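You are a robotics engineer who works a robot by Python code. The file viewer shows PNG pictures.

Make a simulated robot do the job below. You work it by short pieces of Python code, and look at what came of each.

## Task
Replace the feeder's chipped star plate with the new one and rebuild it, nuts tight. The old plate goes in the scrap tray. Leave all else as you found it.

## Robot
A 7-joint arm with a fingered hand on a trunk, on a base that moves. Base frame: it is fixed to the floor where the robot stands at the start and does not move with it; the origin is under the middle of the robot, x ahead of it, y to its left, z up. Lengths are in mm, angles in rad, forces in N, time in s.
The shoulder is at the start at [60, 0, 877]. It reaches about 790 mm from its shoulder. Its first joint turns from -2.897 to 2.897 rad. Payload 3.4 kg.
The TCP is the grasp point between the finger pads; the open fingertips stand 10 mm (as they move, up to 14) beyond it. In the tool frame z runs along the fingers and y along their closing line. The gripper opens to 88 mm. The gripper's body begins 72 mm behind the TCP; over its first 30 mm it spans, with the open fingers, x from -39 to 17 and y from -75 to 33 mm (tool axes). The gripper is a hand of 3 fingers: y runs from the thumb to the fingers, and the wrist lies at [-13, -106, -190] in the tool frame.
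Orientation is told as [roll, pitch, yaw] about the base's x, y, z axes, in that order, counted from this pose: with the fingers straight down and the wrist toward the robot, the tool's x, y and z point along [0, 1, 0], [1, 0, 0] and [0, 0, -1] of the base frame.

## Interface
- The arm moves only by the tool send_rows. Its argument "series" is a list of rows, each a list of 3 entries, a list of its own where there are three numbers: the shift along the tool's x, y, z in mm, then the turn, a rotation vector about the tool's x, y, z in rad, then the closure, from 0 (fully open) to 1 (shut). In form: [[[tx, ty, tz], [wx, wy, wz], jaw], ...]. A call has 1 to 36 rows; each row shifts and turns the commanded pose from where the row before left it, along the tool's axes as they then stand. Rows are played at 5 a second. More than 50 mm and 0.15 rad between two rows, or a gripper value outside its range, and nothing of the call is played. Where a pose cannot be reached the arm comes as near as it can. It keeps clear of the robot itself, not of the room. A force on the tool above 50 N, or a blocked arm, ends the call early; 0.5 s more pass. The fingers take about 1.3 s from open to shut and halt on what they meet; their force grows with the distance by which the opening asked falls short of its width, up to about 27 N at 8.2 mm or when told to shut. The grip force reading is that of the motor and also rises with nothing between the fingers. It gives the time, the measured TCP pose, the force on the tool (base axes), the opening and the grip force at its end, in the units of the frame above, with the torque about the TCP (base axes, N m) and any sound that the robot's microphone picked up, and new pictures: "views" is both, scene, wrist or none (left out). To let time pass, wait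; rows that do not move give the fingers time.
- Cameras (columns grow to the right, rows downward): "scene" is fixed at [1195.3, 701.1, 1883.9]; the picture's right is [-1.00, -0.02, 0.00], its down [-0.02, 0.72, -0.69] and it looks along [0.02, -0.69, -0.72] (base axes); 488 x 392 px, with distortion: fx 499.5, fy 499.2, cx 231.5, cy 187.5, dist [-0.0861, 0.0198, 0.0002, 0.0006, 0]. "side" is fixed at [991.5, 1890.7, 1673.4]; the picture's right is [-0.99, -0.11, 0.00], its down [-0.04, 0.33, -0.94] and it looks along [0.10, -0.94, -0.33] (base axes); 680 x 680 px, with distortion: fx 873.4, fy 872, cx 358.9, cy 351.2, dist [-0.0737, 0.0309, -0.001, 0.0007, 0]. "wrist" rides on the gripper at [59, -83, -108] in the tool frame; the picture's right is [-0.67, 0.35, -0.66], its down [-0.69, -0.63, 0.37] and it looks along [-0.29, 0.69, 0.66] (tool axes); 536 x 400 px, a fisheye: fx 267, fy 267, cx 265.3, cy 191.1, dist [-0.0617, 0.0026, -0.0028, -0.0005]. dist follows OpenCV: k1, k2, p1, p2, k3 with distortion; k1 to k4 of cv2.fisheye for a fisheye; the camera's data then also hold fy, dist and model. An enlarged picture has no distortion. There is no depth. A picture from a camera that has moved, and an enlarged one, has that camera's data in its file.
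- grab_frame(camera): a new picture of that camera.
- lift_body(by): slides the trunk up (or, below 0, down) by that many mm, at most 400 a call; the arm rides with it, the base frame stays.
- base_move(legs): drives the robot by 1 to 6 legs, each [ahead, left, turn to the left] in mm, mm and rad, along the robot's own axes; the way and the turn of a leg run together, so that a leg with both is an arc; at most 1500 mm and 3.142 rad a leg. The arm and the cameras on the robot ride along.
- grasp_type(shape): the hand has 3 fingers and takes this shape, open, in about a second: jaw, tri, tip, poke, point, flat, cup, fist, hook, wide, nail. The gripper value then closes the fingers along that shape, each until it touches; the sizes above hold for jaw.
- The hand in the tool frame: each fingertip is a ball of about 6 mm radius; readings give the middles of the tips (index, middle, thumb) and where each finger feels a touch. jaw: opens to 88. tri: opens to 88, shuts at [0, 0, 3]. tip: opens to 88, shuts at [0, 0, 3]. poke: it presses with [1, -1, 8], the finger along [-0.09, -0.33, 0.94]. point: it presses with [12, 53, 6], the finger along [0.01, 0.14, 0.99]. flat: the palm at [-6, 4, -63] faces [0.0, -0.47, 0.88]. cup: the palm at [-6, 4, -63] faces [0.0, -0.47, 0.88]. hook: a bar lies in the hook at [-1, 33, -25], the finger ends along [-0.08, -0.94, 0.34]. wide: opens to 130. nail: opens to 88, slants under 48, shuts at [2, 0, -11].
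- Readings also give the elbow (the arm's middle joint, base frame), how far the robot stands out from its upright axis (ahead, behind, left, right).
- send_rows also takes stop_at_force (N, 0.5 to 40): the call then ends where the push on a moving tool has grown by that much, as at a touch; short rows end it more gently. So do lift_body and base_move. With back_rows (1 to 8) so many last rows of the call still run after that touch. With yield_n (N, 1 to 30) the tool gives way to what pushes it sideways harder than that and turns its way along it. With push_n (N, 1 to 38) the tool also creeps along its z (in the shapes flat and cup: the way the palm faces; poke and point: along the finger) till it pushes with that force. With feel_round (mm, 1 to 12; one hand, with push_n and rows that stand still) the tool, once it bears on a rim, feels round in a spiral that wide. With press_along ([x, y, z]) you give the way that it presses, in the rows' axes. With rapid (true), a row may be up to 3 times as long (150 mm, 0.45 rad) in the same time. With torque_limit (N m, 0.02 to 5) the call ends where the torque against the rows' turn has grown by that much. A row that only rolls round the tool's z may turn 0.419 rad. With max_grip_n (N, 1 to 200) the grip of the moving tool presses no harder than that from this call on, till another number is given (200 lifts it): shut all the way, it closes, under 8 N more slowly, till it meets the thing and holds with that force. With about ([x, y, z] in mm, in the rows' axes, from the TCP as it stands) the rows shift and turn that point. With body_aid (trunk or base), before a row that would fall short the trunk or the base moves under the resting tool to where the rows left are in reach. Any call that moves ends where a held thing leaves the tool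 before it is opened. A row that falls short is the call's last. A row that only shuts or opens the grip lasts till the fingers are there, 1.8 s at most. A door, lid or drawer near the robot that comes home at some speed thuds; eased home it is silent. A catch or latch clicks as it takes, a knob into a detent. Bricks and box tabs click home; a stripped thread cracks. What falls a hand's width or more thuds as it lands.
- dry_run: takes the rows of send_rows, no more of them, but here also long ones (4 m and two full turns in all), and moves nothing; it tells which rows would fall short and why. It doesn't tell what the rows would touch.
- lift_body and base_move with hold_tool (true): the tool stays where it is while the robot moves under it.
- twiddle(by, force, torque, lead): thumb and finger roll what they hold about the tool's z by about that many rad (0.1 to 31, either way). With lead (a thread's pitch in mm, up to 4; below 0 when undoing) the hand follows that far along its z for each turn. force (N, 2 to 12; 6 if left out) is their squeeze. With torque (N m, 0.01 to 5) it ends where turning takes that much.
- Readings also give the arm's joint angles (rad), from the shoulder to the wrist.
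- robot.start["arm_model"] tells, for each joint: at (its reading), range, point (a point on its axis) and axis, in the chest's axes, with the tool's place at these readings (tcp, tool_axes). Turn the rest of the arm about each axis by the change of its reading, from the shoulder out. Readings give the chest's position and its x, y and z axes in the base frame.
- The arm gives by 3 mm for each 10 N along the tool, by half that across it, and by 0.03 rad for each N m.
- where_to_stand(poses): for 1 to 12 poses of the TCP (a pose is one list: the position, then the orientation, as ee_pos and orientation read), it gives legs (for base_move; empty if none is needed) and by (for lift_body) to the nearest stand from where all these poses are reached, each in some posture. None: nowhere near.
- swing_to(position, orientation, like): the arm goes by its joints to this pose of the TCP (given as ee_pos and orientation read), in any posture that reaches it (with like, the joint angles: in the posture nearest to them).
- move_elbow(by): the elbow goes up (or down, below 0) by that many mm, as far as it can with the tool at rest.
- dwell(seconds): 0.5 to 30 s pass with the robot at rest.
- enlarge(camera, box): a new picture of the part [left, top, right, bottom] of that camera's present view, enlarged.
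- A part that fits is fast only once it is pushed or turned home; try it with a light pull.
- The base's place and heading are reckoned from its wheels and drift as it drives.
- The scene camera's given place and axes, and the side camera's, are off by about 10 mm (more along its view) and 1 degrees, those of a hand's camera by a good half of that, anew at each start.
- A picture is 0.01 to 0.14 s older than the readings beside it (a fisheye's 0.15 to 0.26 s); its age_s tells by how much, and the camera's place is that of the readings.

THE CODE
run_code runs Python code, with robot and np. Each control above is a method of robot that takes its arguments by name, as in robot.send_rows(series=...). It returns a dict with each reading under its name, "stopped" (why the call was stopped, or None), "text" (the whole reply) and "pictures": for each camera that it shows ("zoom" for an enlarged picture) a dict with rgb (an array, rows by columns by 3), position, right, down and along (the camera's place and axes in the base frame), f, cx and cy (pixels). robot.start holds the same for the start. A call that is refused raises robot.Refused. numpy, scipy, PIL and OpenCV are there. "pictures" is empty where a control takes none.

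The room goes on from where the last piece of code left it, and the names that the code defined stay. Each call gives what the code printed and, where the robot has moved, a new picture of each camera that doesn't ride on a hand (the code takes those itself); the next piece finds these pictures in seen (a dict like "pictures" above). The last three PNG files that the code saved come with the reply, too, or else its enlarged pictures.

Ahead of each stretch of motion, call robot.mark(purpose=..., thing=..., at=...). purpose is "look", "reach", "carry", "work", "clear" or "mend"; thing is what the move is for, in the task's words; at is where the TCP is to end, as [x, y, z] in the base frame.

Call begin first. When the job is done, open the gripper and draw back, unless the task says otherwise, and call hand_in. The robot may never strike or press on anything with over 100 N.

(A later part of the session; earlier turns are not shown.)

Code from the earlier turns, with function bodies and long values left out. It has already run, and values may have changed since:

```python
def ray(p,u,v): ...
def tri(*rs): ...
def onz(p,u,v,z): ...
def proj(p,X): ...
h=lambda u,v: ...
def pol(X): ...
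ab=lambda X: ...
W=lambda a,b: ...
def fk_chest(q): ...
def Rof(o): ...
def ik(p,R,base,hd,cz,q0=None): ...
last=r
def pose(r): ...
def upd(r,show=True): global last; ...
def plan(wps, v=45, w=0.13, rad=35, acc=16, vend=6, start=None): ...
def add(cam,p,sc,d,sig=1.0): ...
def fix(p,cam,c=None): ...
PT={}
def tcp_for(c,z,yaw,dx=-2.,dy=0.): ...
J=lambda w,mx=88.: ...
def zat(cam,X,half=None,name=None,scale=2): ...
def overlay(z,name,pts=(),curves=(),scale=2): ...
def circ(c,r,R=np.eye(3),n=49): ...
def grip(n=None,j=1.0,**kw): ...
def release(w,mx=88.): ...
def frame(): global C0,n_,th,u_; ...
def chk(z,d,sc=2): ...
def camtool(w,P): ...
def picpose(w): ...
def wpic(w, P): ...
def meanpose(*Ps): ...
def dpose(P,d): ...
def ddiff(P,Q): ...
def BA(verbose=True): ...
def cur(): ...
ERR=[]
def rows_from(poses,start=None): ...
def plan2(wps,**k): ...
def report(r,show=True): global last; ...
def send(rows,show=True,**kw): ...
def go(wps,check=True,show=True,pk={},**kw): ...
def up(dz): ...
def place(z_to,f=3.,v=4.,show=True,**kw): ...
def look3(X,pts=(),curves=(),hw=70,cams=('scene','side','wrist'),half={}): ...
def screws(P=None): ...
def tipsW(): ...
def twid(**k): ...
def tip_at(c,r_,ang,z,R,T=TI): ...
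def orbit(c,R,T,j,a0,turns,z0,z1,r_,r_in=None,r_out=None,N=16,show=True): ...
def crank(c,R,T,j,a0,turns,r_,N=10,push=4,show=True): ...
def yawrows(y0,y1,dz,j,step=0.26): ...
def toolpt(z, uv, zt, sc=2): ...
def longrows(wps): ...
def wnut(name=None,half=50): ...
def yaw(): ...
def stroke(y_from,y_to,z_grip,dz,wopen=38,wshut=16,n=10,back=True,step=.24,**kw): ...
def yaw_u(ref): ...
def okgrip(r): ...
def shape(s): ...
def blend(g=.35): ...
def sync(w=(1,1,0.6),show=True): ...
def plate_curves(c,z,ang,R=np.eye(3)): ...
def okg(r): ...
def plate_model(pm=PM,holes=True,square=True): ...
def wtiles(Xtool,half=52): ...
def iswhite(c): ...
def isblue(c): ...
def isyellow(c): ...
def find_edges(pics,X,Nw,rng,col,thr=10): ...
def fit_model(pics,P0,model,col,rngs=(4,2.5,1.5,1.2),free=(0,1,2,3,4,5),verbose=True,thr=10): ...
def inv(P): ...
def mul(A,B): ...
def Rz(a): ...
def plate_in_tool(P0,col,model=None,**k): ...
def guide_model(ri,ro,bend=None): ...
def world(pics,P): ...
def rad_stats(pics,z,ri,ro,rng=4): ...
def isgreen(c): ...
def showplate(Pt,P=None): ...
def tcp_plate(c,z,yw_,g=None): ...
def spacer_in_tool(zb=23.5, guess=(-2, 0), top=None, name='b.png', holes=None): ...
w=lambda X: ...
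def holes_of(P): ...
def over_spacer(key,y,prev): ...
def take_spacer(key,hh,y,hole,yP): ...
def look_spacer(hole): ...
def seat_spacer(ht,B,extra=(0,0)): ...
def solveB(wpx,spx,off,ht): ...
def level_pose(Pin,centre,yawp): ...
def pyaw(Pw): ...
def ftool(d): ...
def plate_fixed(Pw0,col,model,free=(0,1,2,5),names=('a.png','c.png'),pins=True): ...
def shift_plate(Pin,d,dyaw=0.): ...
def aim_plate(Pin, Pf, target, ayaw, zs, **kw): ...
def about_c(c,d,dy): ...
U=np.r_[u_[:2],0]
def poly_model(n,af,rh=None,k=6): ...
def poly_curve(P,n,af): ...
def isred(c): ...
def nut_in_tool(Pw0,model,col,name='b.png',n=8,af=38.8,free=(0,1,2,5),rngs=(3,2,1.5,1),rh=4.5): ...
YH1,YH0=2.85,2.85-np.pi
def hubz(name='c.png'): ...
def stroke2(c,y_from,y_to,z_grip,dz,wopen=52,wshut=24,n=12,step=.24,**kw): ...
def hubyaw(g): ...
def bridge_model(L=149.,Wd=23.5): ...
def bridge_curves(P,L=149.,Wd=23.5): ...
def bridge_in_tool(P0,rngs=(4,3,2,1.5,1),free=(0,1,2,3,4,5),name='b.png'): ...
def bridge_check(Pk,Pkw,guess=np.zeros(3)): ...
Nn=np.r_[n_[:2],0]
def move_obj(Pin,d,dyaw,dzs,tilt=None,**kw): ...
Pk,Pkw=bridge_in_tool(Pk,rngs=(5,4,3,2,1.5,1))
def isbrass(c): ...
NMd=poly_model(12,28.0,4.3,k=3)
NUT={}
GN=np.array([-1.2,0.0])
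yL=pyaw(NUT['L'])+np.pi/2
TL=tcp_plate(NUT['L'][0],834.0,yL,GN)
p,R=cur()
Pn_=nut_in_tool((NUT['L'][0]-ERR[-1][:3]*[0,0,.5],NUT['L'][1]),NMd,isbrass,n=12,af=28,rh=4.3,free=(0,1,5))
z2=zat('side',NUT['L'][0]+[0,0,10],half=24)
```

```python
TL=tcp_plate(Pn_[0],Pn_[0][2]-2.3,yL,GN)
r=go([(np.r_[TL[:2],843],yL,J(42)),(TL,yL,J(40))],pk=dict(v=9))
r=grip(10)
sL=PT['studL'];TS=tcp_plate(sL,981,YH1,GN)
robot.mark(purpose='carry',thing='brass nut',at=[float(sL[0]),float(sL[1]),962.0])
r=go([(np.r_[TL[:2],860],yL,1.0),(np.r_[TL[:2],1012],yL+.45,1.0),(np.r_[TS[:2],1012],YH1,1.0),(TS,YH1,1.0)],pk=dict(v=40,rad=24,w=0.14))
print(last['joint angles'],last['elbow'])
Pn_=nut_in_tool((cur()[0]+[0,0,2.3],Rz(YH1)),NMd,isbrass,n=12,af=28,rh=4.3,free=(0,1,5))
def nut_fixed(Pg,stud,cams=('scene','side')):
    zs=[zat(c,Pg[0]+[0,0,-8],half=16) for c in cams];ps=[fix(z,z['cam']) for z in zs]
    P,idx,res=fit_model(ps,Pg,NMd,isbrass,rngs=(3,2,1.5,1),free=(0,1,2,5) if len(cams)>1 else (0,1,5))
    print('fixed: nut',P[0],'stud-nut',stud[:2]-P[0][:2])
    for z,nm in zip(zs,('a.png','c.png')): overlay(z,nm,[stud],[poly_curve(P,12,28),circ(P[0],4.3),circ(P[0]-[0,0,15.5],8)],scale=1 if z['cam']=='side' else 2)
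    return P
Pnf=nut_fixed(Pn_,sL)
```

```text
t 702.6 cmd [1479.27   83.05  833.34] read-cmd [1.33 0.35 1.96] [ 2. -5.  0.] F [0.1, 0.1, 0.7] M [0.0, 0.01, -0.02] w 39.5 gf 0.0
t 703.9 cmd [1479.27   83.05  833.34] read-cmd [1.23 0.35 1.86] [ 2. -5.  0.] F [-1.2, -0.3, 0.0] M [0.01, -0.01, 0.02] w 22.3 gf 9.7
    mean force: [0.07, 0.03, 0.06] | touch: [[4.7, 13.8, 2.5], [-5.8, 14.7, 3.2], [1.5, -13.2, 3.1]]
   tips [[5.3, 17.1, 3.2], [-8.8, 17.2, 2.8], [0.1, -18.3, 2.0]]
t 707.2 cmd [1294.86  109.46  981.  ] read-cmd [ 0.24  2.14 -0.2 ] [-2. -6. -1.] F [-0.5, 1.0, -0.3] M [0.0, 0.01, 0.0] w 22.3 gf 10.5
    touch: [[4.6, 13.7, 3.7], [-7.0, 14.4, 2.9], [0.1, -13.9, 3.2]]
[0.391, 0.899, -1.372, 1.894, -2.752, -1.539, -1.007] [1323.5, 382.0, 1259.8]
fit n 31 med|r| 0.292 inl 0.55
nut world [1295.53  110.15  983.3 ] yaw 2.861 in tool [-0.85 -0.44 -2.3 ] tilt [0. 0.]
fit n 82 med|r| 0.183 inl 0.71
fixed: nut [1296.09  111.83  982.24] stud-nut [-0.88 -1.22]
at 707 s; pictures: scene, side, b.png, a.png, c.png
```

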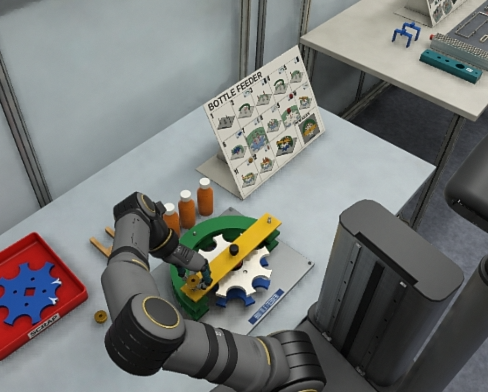

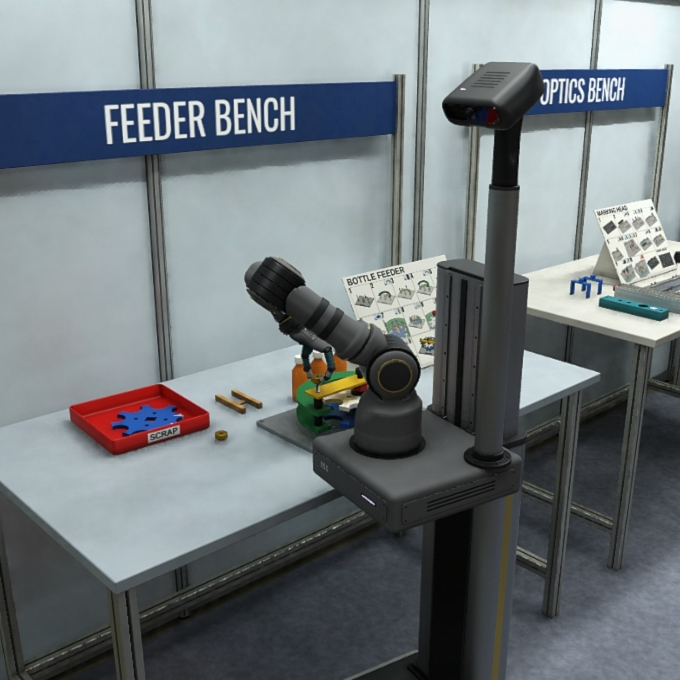

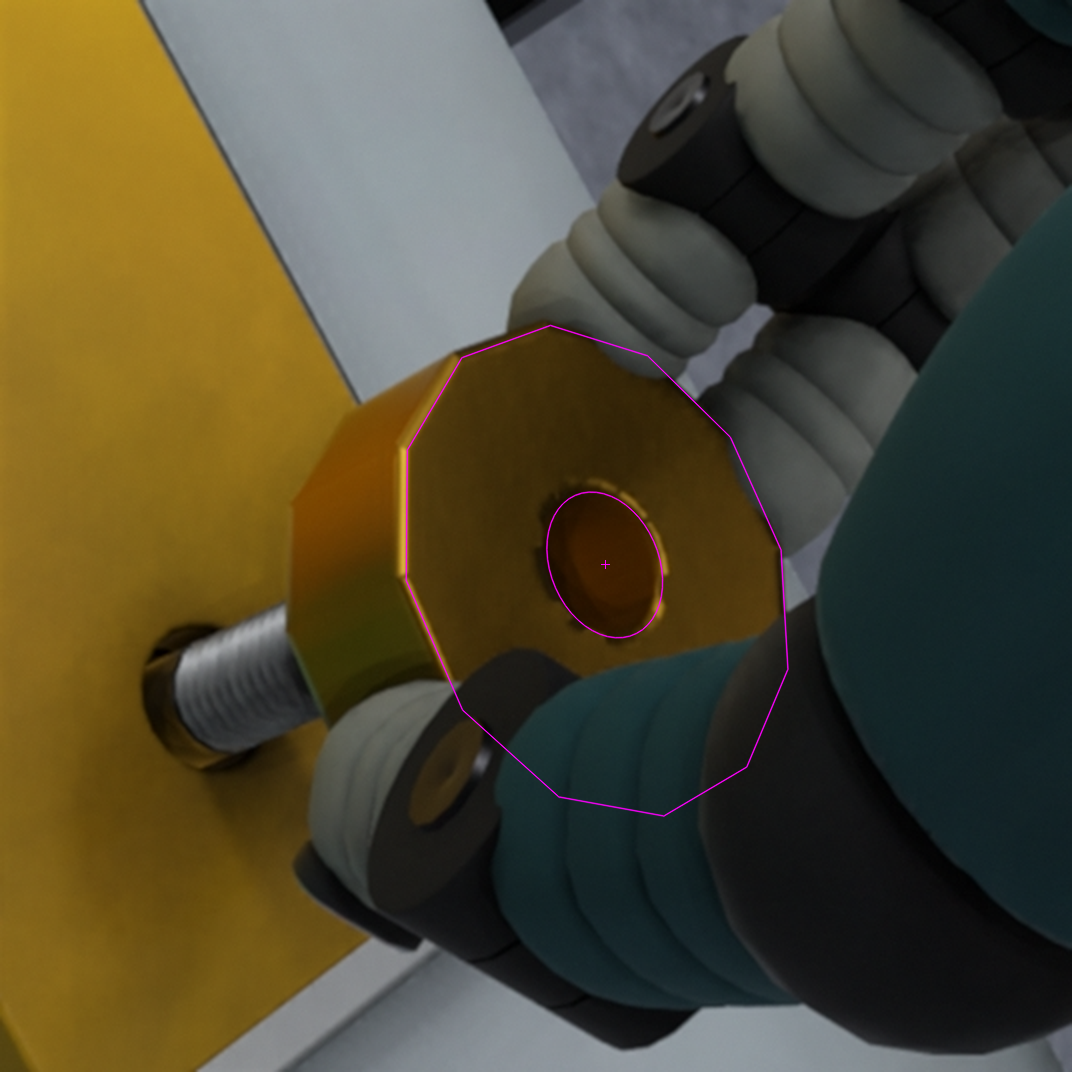

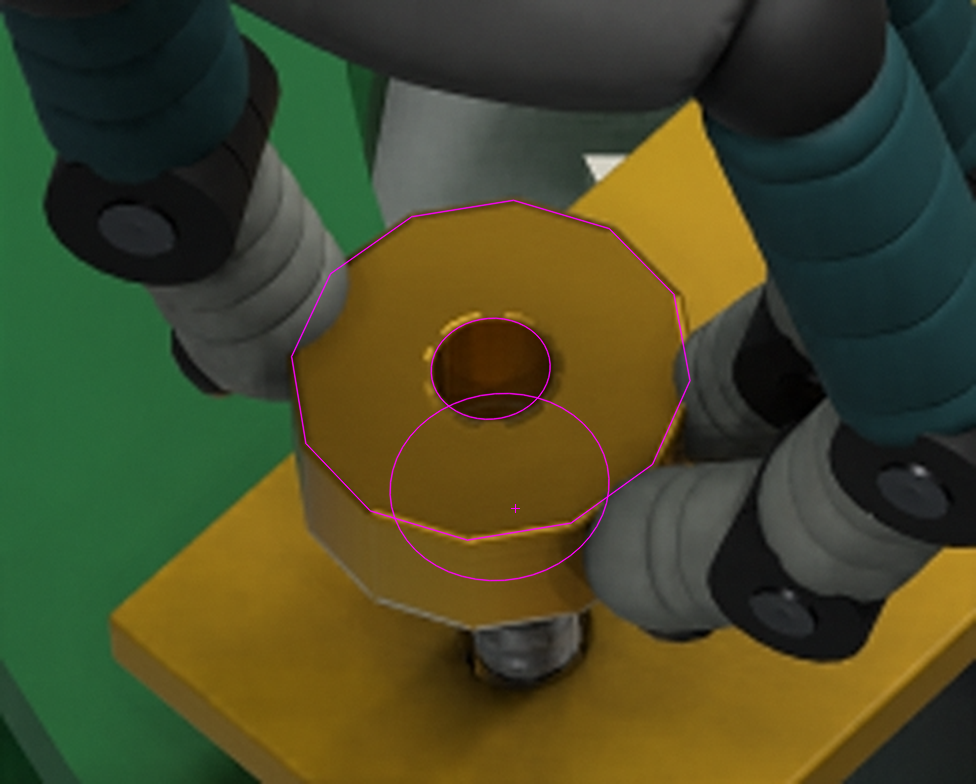

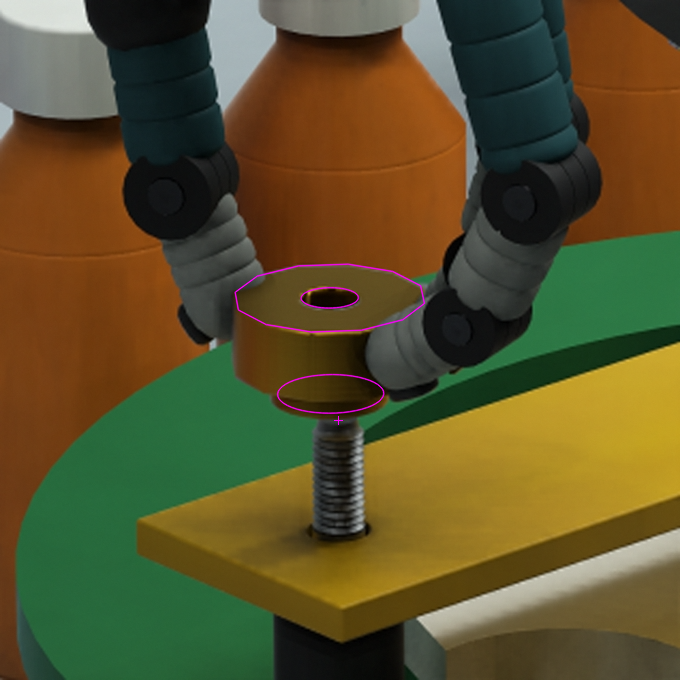

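```python
d=(sL[:2]-Pnf[0][:2])*1.05;p,R=cur()
r=send(rows_from([(p+np.r_[d,-dz],R,1.0) for dz in (1,3,5,7.5,10,12.5,14.5,16.2,17.5,18.7)]),stop_at_force=3)
Pnf=nut_fixed((np.r_[sL[:2],Pnf[0][2]-(p[2]-cur()[0][2])],Pnf[1]),sL)
```

```text
t 710.1 cmd [1293.94  108.18  965.01] read-cmd [ 1.76  0.62 -0.01] [-4. -5. -1.] F [-1.7, 0.4, -0.9] M [-0.02, 0.0, 0.01] w 22.1 gf 10.1
    touch: [[3.5, 13.6, 3.0], [-6.8, 13.9, 2.4], [-0.2, -13.2, 2.5]] | stopped in row 10: the force on the tool changed by as much as was asked; the commanded pose now lies on the row's line, as far along as the tool got
fit n 88 med|r| 0.154 inl 0.68
fixed: nut [1295.36  110.06  965.26] stud-nut [-0.15  0.55]
at 710 s; pictures: scene, side, a.png, c.png
```

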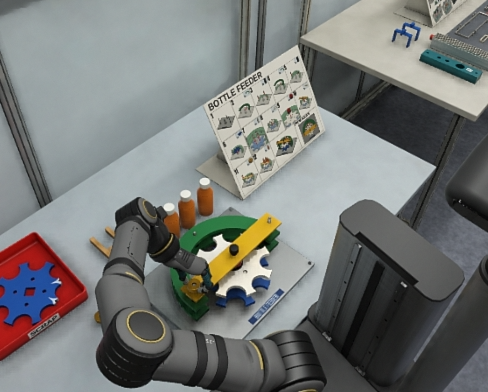

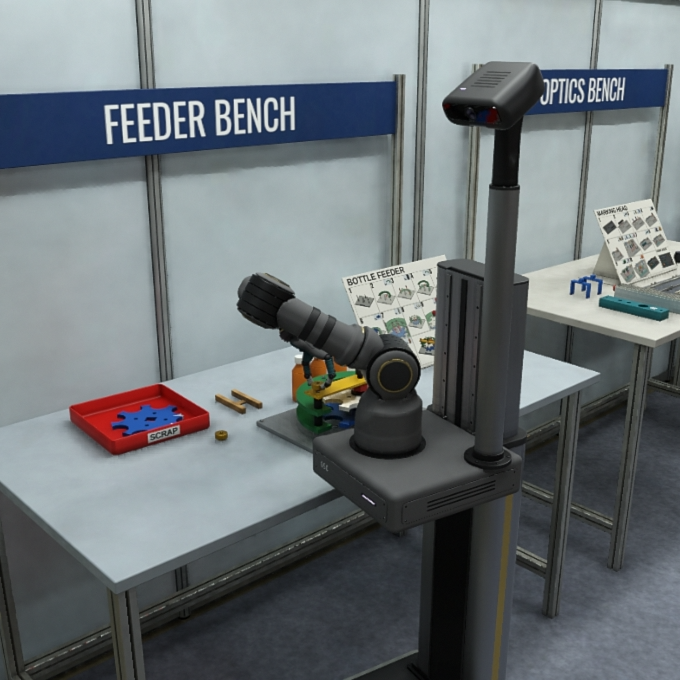

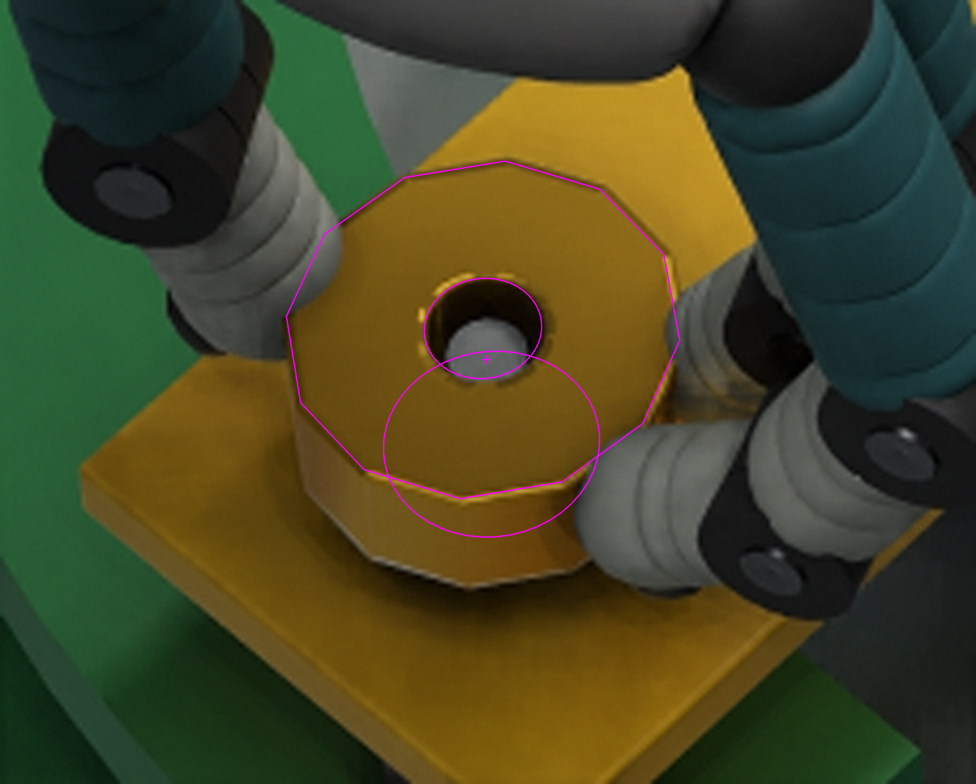

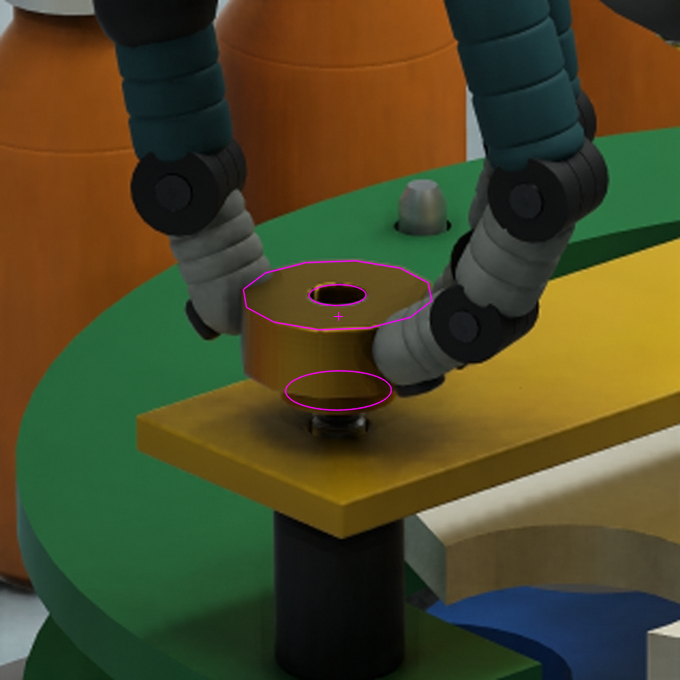

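```python
robot.mark(purpose='work',thing='brass nut',at=[float(sL[0]),float(sL[1]),957.5])
def turnrows(y0,y1,dz,j,c1=None,step=.22):
    # like yawrows, with the TCP drifting to c1 on the way
    p,R=cur();n=int(np.ceil(abs(y1-y0)/step));s=np.linspace(0,1,n+2);s=((3*s**2-2*s**3)*.5+s*.5)[1:]
    d=np.zeros(3) if c1 is None else np.r_[np.array(c1[:2])-p[:2],0];d[2]=dz
    return rows_from([(p+d*t,Rz((y1-y0)*t)@R,j) for t in s])
cL=np.array([1295.0,110.0])
rows=[[[0,0,1.0],[0,0,0],1.0]];CMD_save=cur()
r=send(rows+turnrows(YH1,YH0,-0.6,1.0,cL+[0.2,0.6]),push_n=2.5,torque_limit=0.2)
print(last['joint angles'],last['elbow'],yaw())
Pnf=nut_fixed((np.r_[sL[:2],964.7],Pnf[1]),sL)
```

```text
t 714.0 cmd [1295.2  110.6  963.6] read-cmd [-0.3  1.5  0. ] [ 6. -7. -5.] F [-2.2, -1.2, 1.2] M [0.01, 0.03, 0.04] w 20.6 gf 10.3
    touch: [[5.0, 13.0, 2.7], [-6.9, 10.9, 3.2], [0.3, -14.4, 2.9]]
[0.372, 1.028, -1.751, 2.532, -1.421, -1.484, 1.124] [1335.4, 391.1, 1245.5] -0.2915926535898048
fit n 41 med|r| 0.104 inl 0.83
fixed: nut [1297.09  102.33  961.66] stud-nut [-1.88  8.28]
at 714 s; pictures: scene, side, a.png, c.png
```

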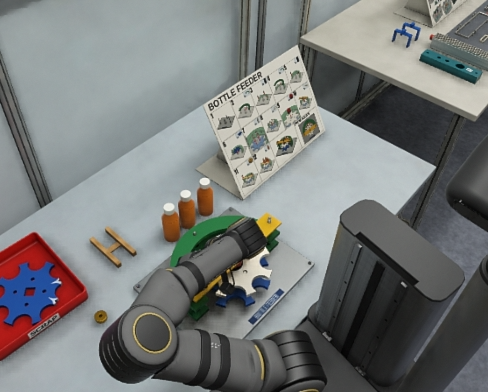

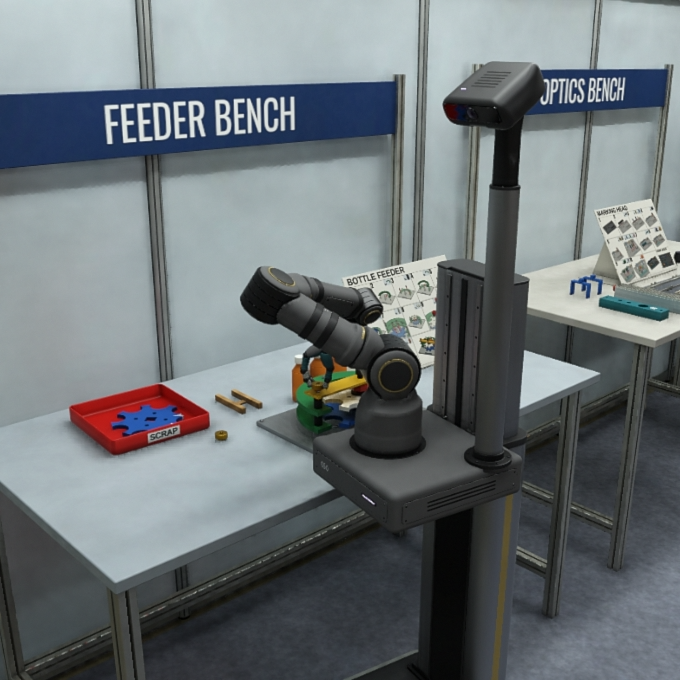

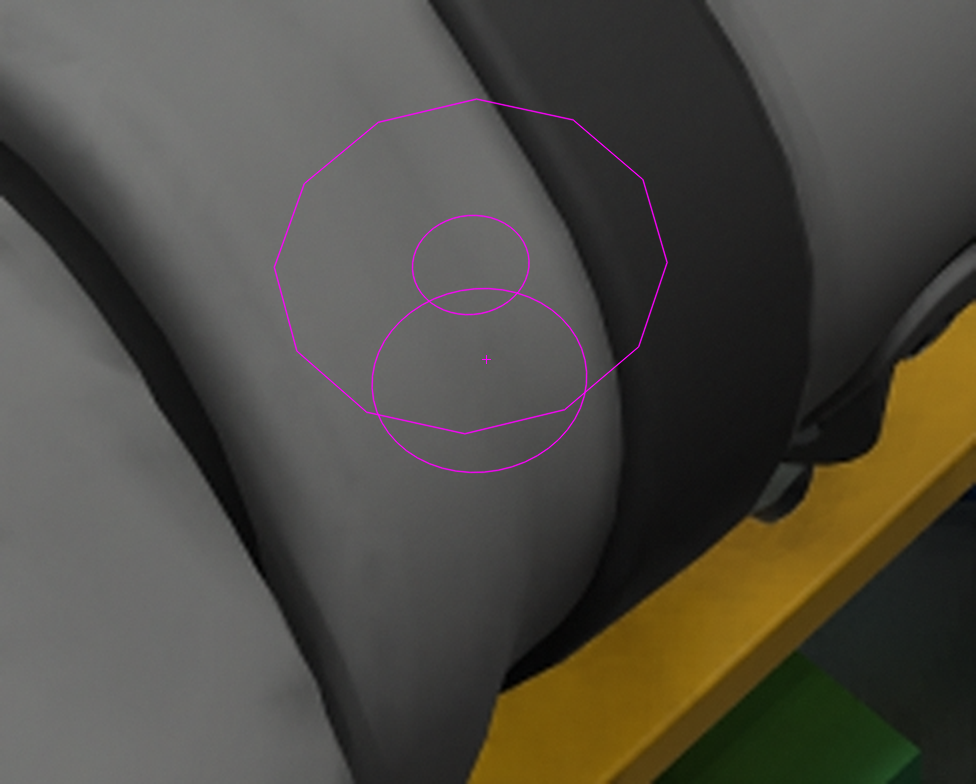

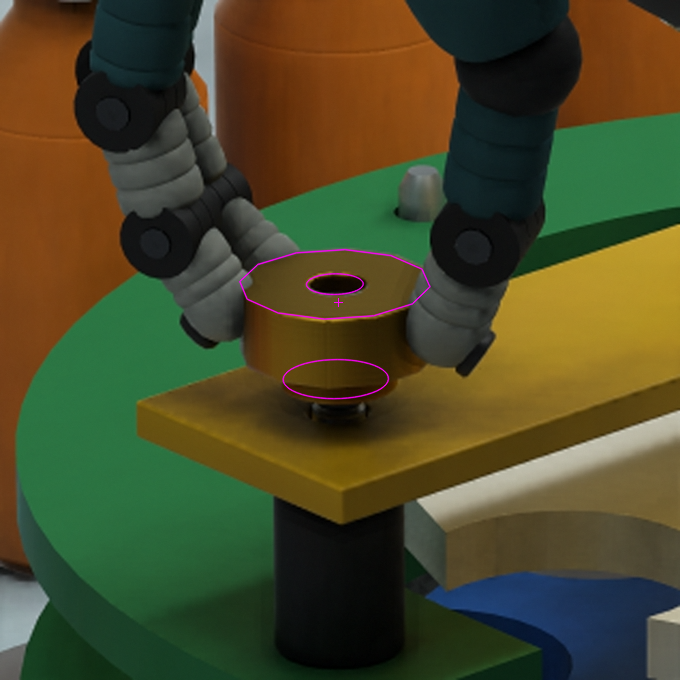

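```python
def nutz(stud,zg_,cam='side',name='c.png',ang=0.):
    z=zat(cam,np.r_[stud[:2],955],half=16);best=None
    for a in np.radians([0,10,20]):
        P,idx,res=fit_model([fix(z,cam)],(np.r_[stud[:2],zg_],Rz(a)),NMd,isbrass,rngs=(2.5,1.5,1),free=(2,5),verbose=False);s=np.mean(np.minimum(np.abs(res),.5))
        if best is None or s<best[0]: best=(s,P)
    P=best[1];overlay(z,name,[stud],[poly_curve(P,12,28),circ(P[0],4.3)],scale=1 if cam=='side' else 2);print('nut top',round(P[0][2],2),'yaw',round(pyaw(P),3),round(best[0],2));return P
nutz(sL,964.7)
zg=962.2;cL=np.array([1294.8,110.0])
for i in range(4):
    r=stroke2(cL,YH1,YH0,zg,-0.625,wopen=42,wshut=14,n=10,torque_limit=0.12);zg-=0.625
    if r['stopped']: break
nutz(sL,zg+2.5);wnut('b.png')
```

```text
nut top 964.89 yaw 0.092 0.16
t 722.5 z 961.6 yaw -0.29 e [-0.5   0.1   0.22] F [-2.7, -3.6, -0.4] M 0.05 w 22.4 gf 10.3 elb 1249.4 1284.7 trunk 13.0 
t 731.2 z 961.0 yaw -0.29 e [-0.3   0.6   0.15] F [-1.5, -3.0, -0.6] M 0.03 w 20.0 gf 10.1 elb 1254.3 1290.9 trunk 13.0 
t 739.5 z 960.3 yaw -0.29 e [-0.3  -0.6   0.37] F [-1.4, -3.5, -0.3] M 0.01 w 21.9 gf 9.8 elb 1256.7 1292.9 trunk 13.0 
t 747.9 z 959.7 yaw -0.29 e [-0.1  1.1  1. ] F [-1.5, -3.0, 0.1] M 0.03 w 20.7 gf 10.1 elb 1251.4 1286.2 trunk 13.0 
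nut top 962.46 yaw 0.399 0.17
at 748 s; pictures: scene, side, c.png, b.png
```

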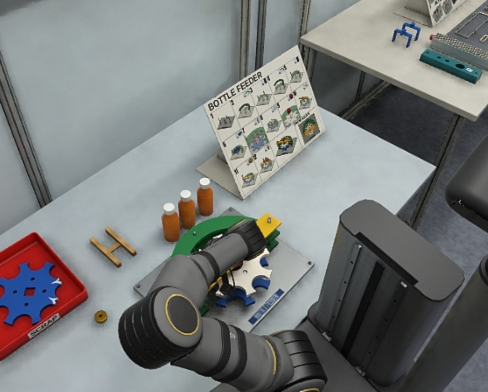

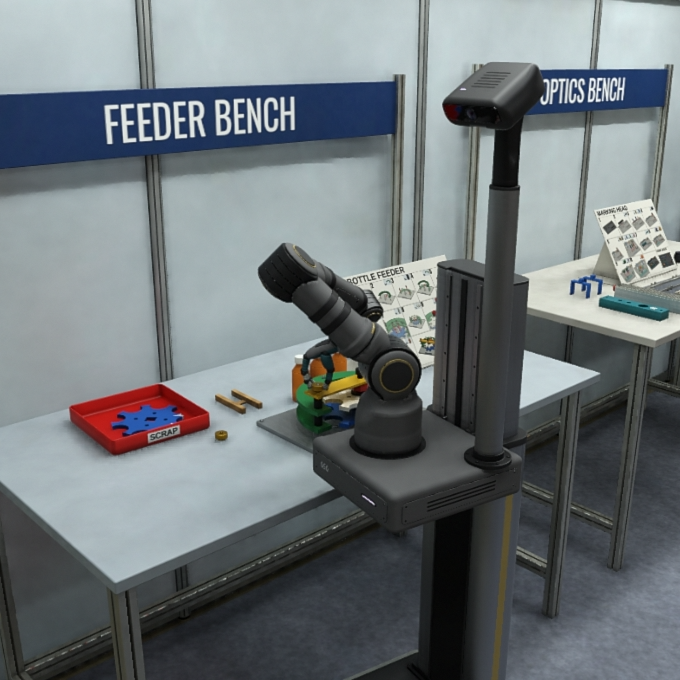

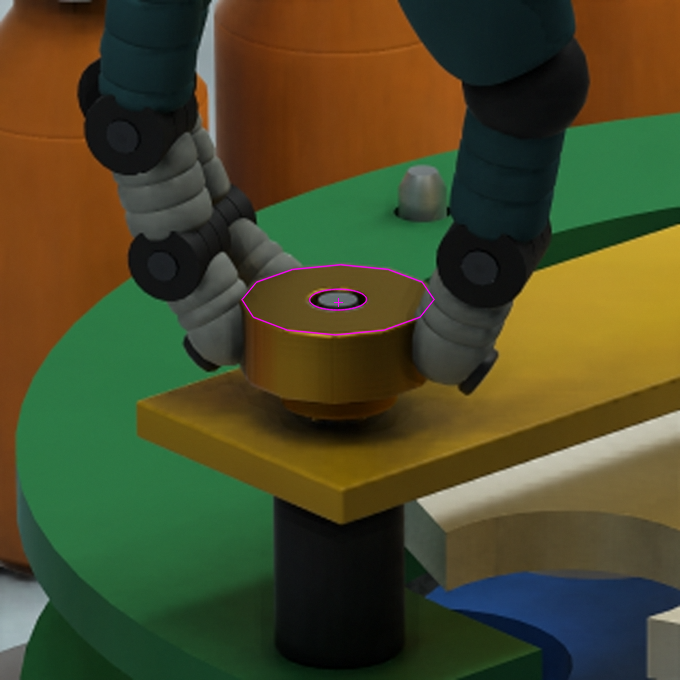

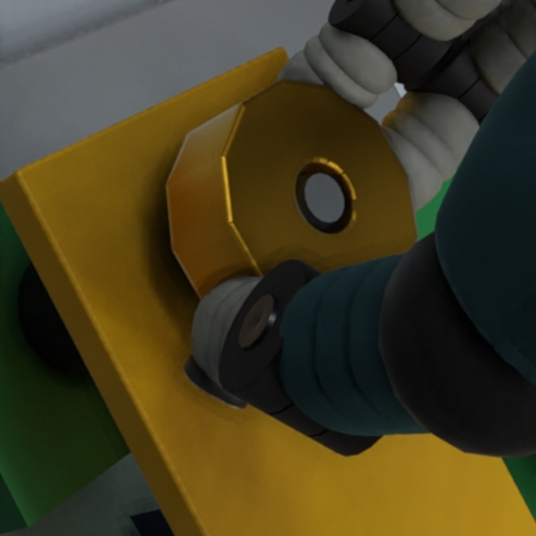

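```python
cL=np.array([1294.6,109.6])
for i in range(3):
    r=stroke2(cL,YH1,YH0,zg,-0.625,wopen=42,wshut=14,n=11,torque_limit=0.11,step=.24 if i<2 else .2);zg-=0.625
    if r['stopped']: break
PnL=nutz(sL,zg+2.7);wnut('b.png')
```

```text
t 756.1 z 959.1 yaw -0.29 e [0.1  0.7  0.82] F [-3.0, -0.9, 0.1] M 0.08 w 23.8 gf 11.0 elb 1251.5 1288.9 trunk 13.0 
t 764.1 z 958.5 yaw -0.29 e [0.6  1.1  3.65] F [-3.9, 1.7, -0.1] M 0.05 w 22.2 gf 10.6 elb 1259.3 1292.9 trunk 13.0 
t 773.1 cmd [1294.6   109.6   957.83] read-cmd [0.7  0.3  1.07] [ 5. -7. -1.] F [-2.8, 0.8, -0.2] M [0.02, 0.01, 0.12] w 24.2 gf 10.8
    touch: [[4.0, 14.4, 3.3], [-8.4, 12.1, 1.8], [0.2, -14.1, 1.8]] | stopped in row 18: the torque grew by the amount asked; the commanded pose is now the measured one
t 773.1 z 957.8 yaw -0.26 e [0.7  0.3  1.07] F [-2.8, 0.8, -0.2] M 0.12 w 24.2 gf 10.8 elb 1250.6 1292.8 trunk 13.0 
nut top 960.57 yaw 0.048 0.15
at 773 s; pictures: scene, side, c.png, b.png
```

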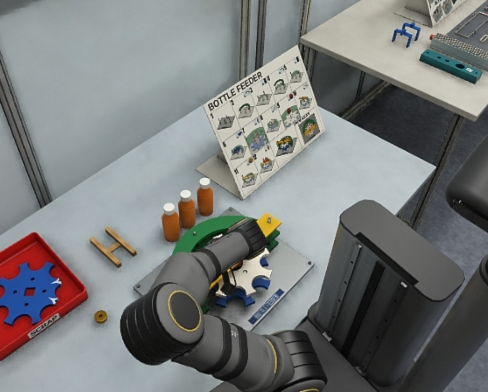

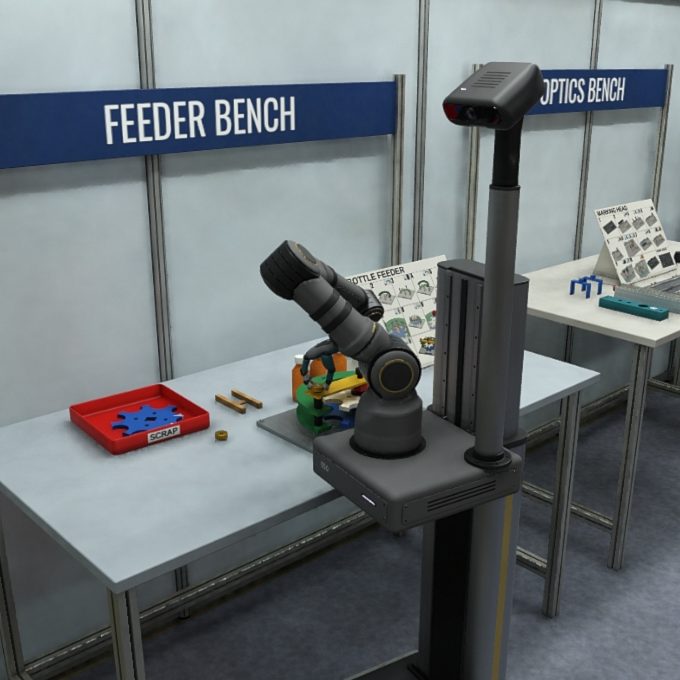

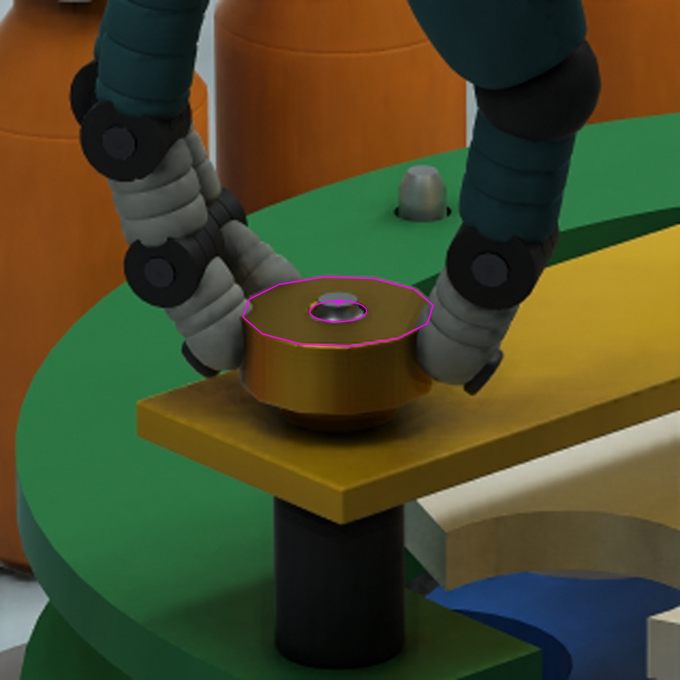

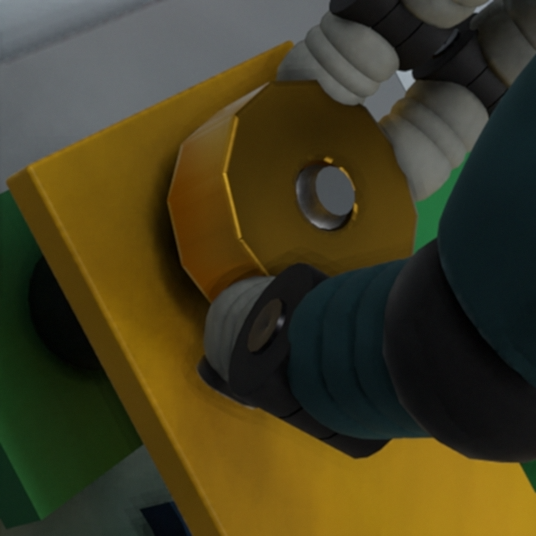

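```python
def nutyaw_w(g,name='b.png'):
    z=zat('wrist',cur()[0]+[0,0,2.5],half=42);z['raw']=picpose(z);z=wpic(z,cur());best=None
    for a in (-.1,0,.1):
        P,idx,res=fit_model([fix(z,'wrist')],(cur()[0]+[0,0,2.],Rz(g+a)),NMd,isbrass,rngs=(3,2,1.5,1),free=(0,1,5),verbose=False);s=np.mean(np.minimum(np.abs(res),.5))
        if best is None or s<best[0]: best=(s,P)
    overlay(z,name,[best[1][0]],[poly_curve(best[1],12,28)],scale=1);return round(pyaw(best[1]),3),round(best[0],2)
y1=yaw()+np.pi/3
r=send([[[0,0,0],[0,0,0],J(40)]]+turnrows(yaw(),y1,957.4-cur()[0][2],J(40),cL+[0,0.3],step=.28),False)
r=grip(21)
PnL=nutz(sL,960.5)
r=send([[[0,0,0],[0,0,0.04],1.0]]*5+[[[0,0,0],[0,0,0],1.0]]*2,torque_limit=0.35);print(yaw())
PnL=nutz(sL,960.5);wnut('b.png')
```

```text
t 777.1 cmd [1294.6  109.9  957.4] read-cmd [-1.1  0.7  0.8] [ 5. -5. -6.] F [0.8, 0.5, -0.7] M [0.01, -0.01, 0.01] w 23.5 gf 16.1
    mean force: [0.15, 0.25, 0.19] | touch: [[4.4, 13.7, 2.4], [-6.9, 10.8, 2.4], [0.6, -14.2, 2.1]]
   tips [[5.0, 16.2, 3.1], [-8.5, 16.6, 3.2], [-0.7, -17.3, 1.6]]
nut top 960.63 yaw 0.002 0.11
t 778.6 cmd [1294.6  109.9  957.4] read-cmd [0.9 2.  1.9] [-0. -7.  2.] F [-1.5, 2.9, 0.6] M [0.01, 0.01, 0.17] w 19.1 gf 20.5
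    mean force: [-1.36, 2.39, 0.24] | touch: [[5.2, 11.6, 2.5], [-7.1, 11.7, 3.2], [-1.8, -15.8, 2.6]]
0.5853230980089272
nut top 960.63 yaw -0.017 0.12
at 779 s; pictures: scene, side, c.png, b.png
```

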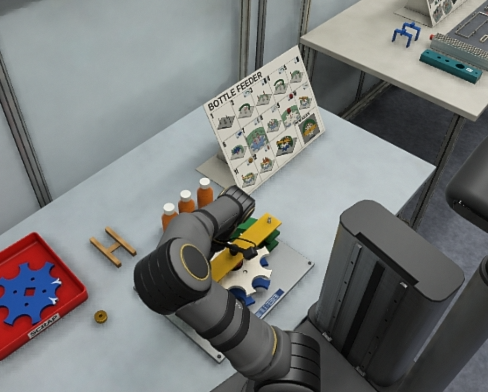

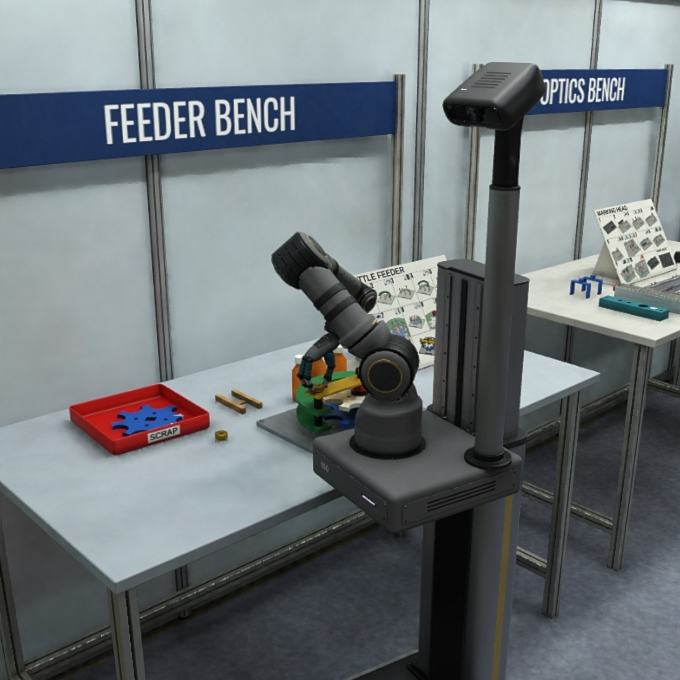

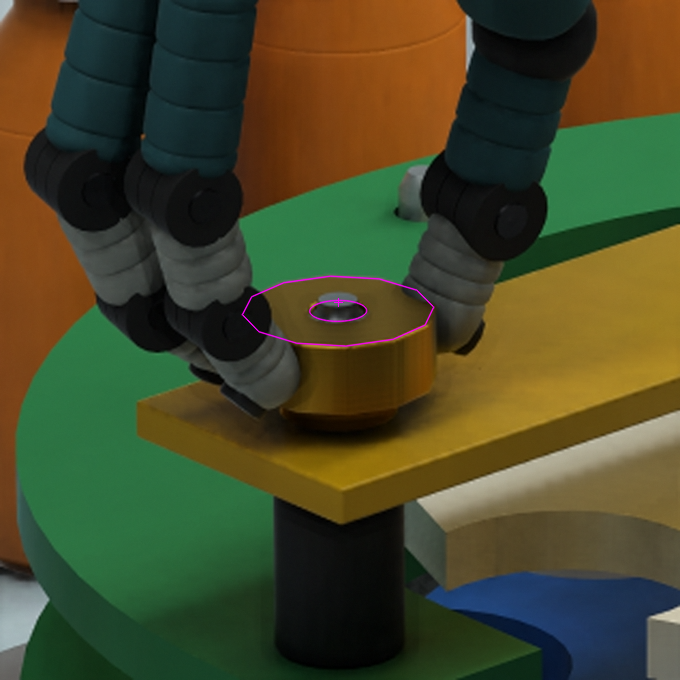

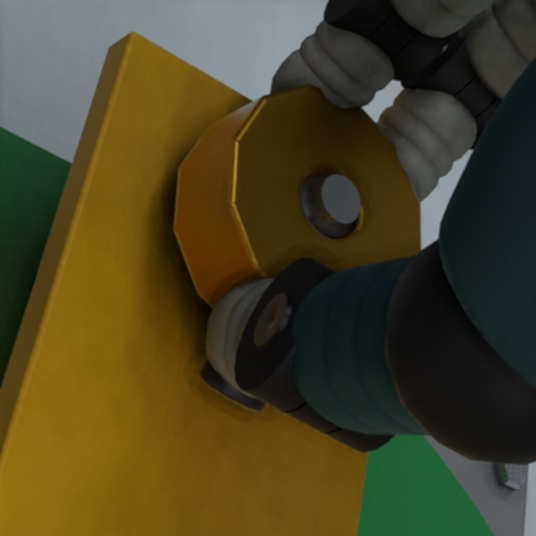

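```python
g=nutyaw_w(0.0);print('nut yaw',g,'hand',yaw())
for i in range(2):
    r=send([[[0,0,0],[0,0,0.04],1.0]]*4+[[[0,0,0],[0,0,0],1.0]]*2,torque_limit=0.3,max_grip_n=24)
    g=nutyaw_w(g[0]-0.08);print('nut yaw',g,'hand',yaw())
    if r['moment'][2]>0.38: break
PnL=nutz(sL,960.5)
```

```text
nut yaw (np.float64(0.002), np.float64(0.13)) hand 0.5853230980089272
t 779.9 cmd [1294.6  109.9  957.4] read-cmd [1.  2.3 1.9] [ 5. -6.  6.] F [-1.2, 1.3, 0.6] M [0.02, -0.02, 0.32] w 18.2 gf 24.4
    mean force: [-0.51, 1.96, 0.29] | touch: [[3.5, 13.0, 3.5], [-8.1, 12.3, 3.0], [-0.6, -14.8, 2.0]]
nut yaw (np.float64(-0.171), np.float64(0.17)) hand 0.42532309800892715
t 781.4 cmd [1294.6  109.9  957.4] read-cmd [1.  2.5 2.1] [10. -9. 10.] F [0.9, 1.4, 0.7] M [0.04, 0.01, 0.38] w 18.4 gf 24.0
    mean force: [0.26, 1.96, -0.18] | touch: [[2.4, 13.6, 3.2], [-8.8, 12.4, 3.2], [-1.3, -14.3, 2.4]]
nut yaw (np.float64(-0.297), np.float64(0.08)) hand 0.26532309800892684
nut top 960.5 yaw 0.247 0.14
at 781 s; pictures: scene, side, b.png, c.png
```

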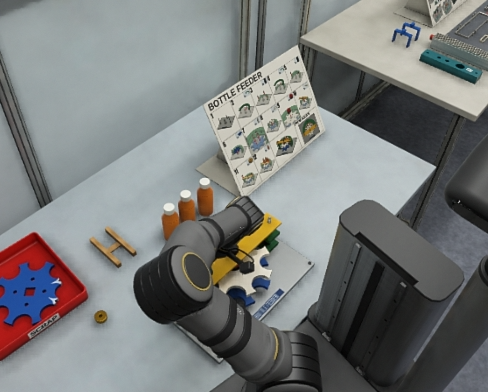

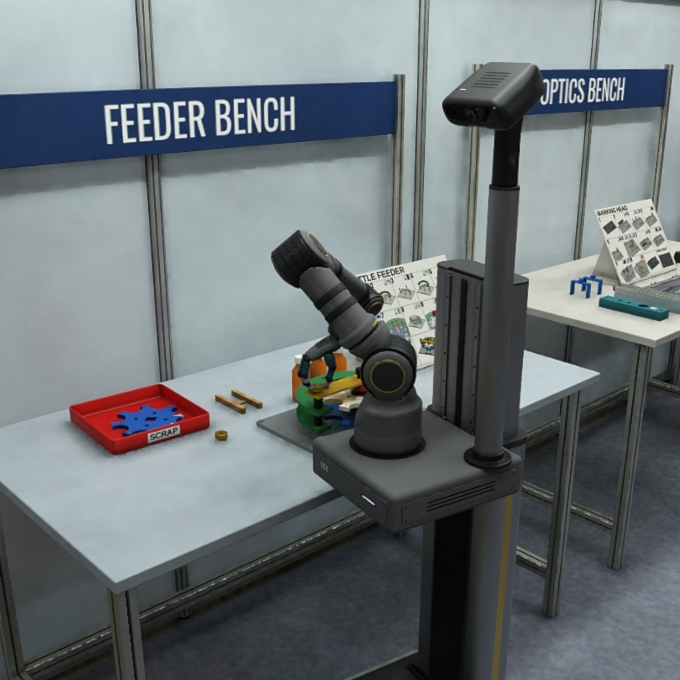

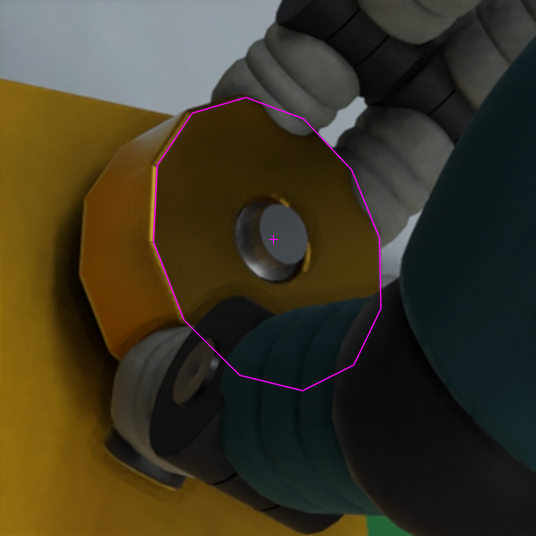

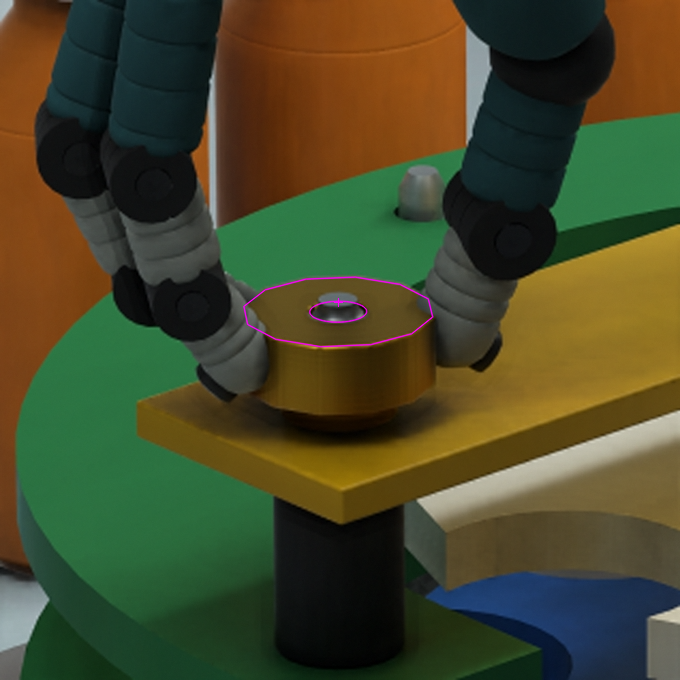

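```python
r=send([[[0,0,0],[0,0,0.03],1.0]]*3+[[[0,0,0],[0,0,0],1.0]]*2,torque_limit=0.15)
g=nutyaw_w(g[0]-0.07);print('nut yaw',g,'hand',yaw())
robot.mark(purpose='clear',thing='brass nut',at=[float(x) for x in up(45)])
r=send([[[0,0,0],[0,0,-0.04],J(42)]],False)
PnL=nutz(sL,960.5)
sR=PT['studR'];p,R=cur();nR=NUT['R'][0]
for yR in (0.36,0.89):
  for hi,lo in ((1.9,-1.25),(1.55,-1.6),(1.2,-1.95),(1.2,-1.2),(0.9,-2.2)):
    wp=[(np.r_[p[:2],1005],yaw(),.5),(np.r_[nR[:2],960],yR,.5),(np.r_[nR[:2],834],yR,.5),(np.r_[nR[:2],1015],yR,.5),(np.r_[sR[:2],1015],hi,.5)]+[(np.r_[sR[:2],960],y,.5) for y in list(np.linspace(hi,lo,6))+list(np.linspace(lo,hi,3)[1:])]
    print(yR,hi,lo,robot.dry_run(series=longrows(wp))['text'][:200].split('\n')[0])
```

```text
t 783.3 cmd [1294.6  109.9  957.4] read-cmd [8.7 6.3 1.3] [13. -8. -0.] F [11.8, 5.0, -1.8] M [0.0, -0.01, 0.08] w 8.6 gf 24.2
    mean force: [5.18, 6.82, -1.36] | touch: [[2.1, 7.2, 0.3], [-8.7, 4.9, 2.5], -] | stopped in row 5: the held thing left the tool; the commanded pose is now the measured one
nut yaw (np.float64(-0.876), np.float64(0.29)) hand 0.17832309800892643
nut top 960.58 yaw 0.23 0.11
0.36 1.9 -1.25 every row is in reach
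0.36 1.55 -1.6 would fall short: row 5 (row 5: joint 5, 6 at its end (1 is at the shoulder); short by 25.0 mm and 0.07 rad; another posture of the arm reaches the last pose; with body_aid the robot looks for a place
0.36 1.2 -1.95 every row is in reach
0.36 1.2 -1.2 every row is in reach
0.36 0.9 -2.2 every row is in reach
0.89 1.9 -1.25 every row is in reach
0.89 1.55 -1.6 would fall short: row 5 (row 5: joint 5, 6 at its end (1 is at the shoulder); short by 25.0 mm and 0.035 rad; another posture of the arm reaches the last pose; with body_aid the robot looks for a plac
0.89 1.2 -1.95 every row is in reach
0.89 1.2 -1.2 every row is in reach
0.89 0.9 -2.2 every row is in reach
at 785 s; pictures: scene, side, b.png, c.png
```

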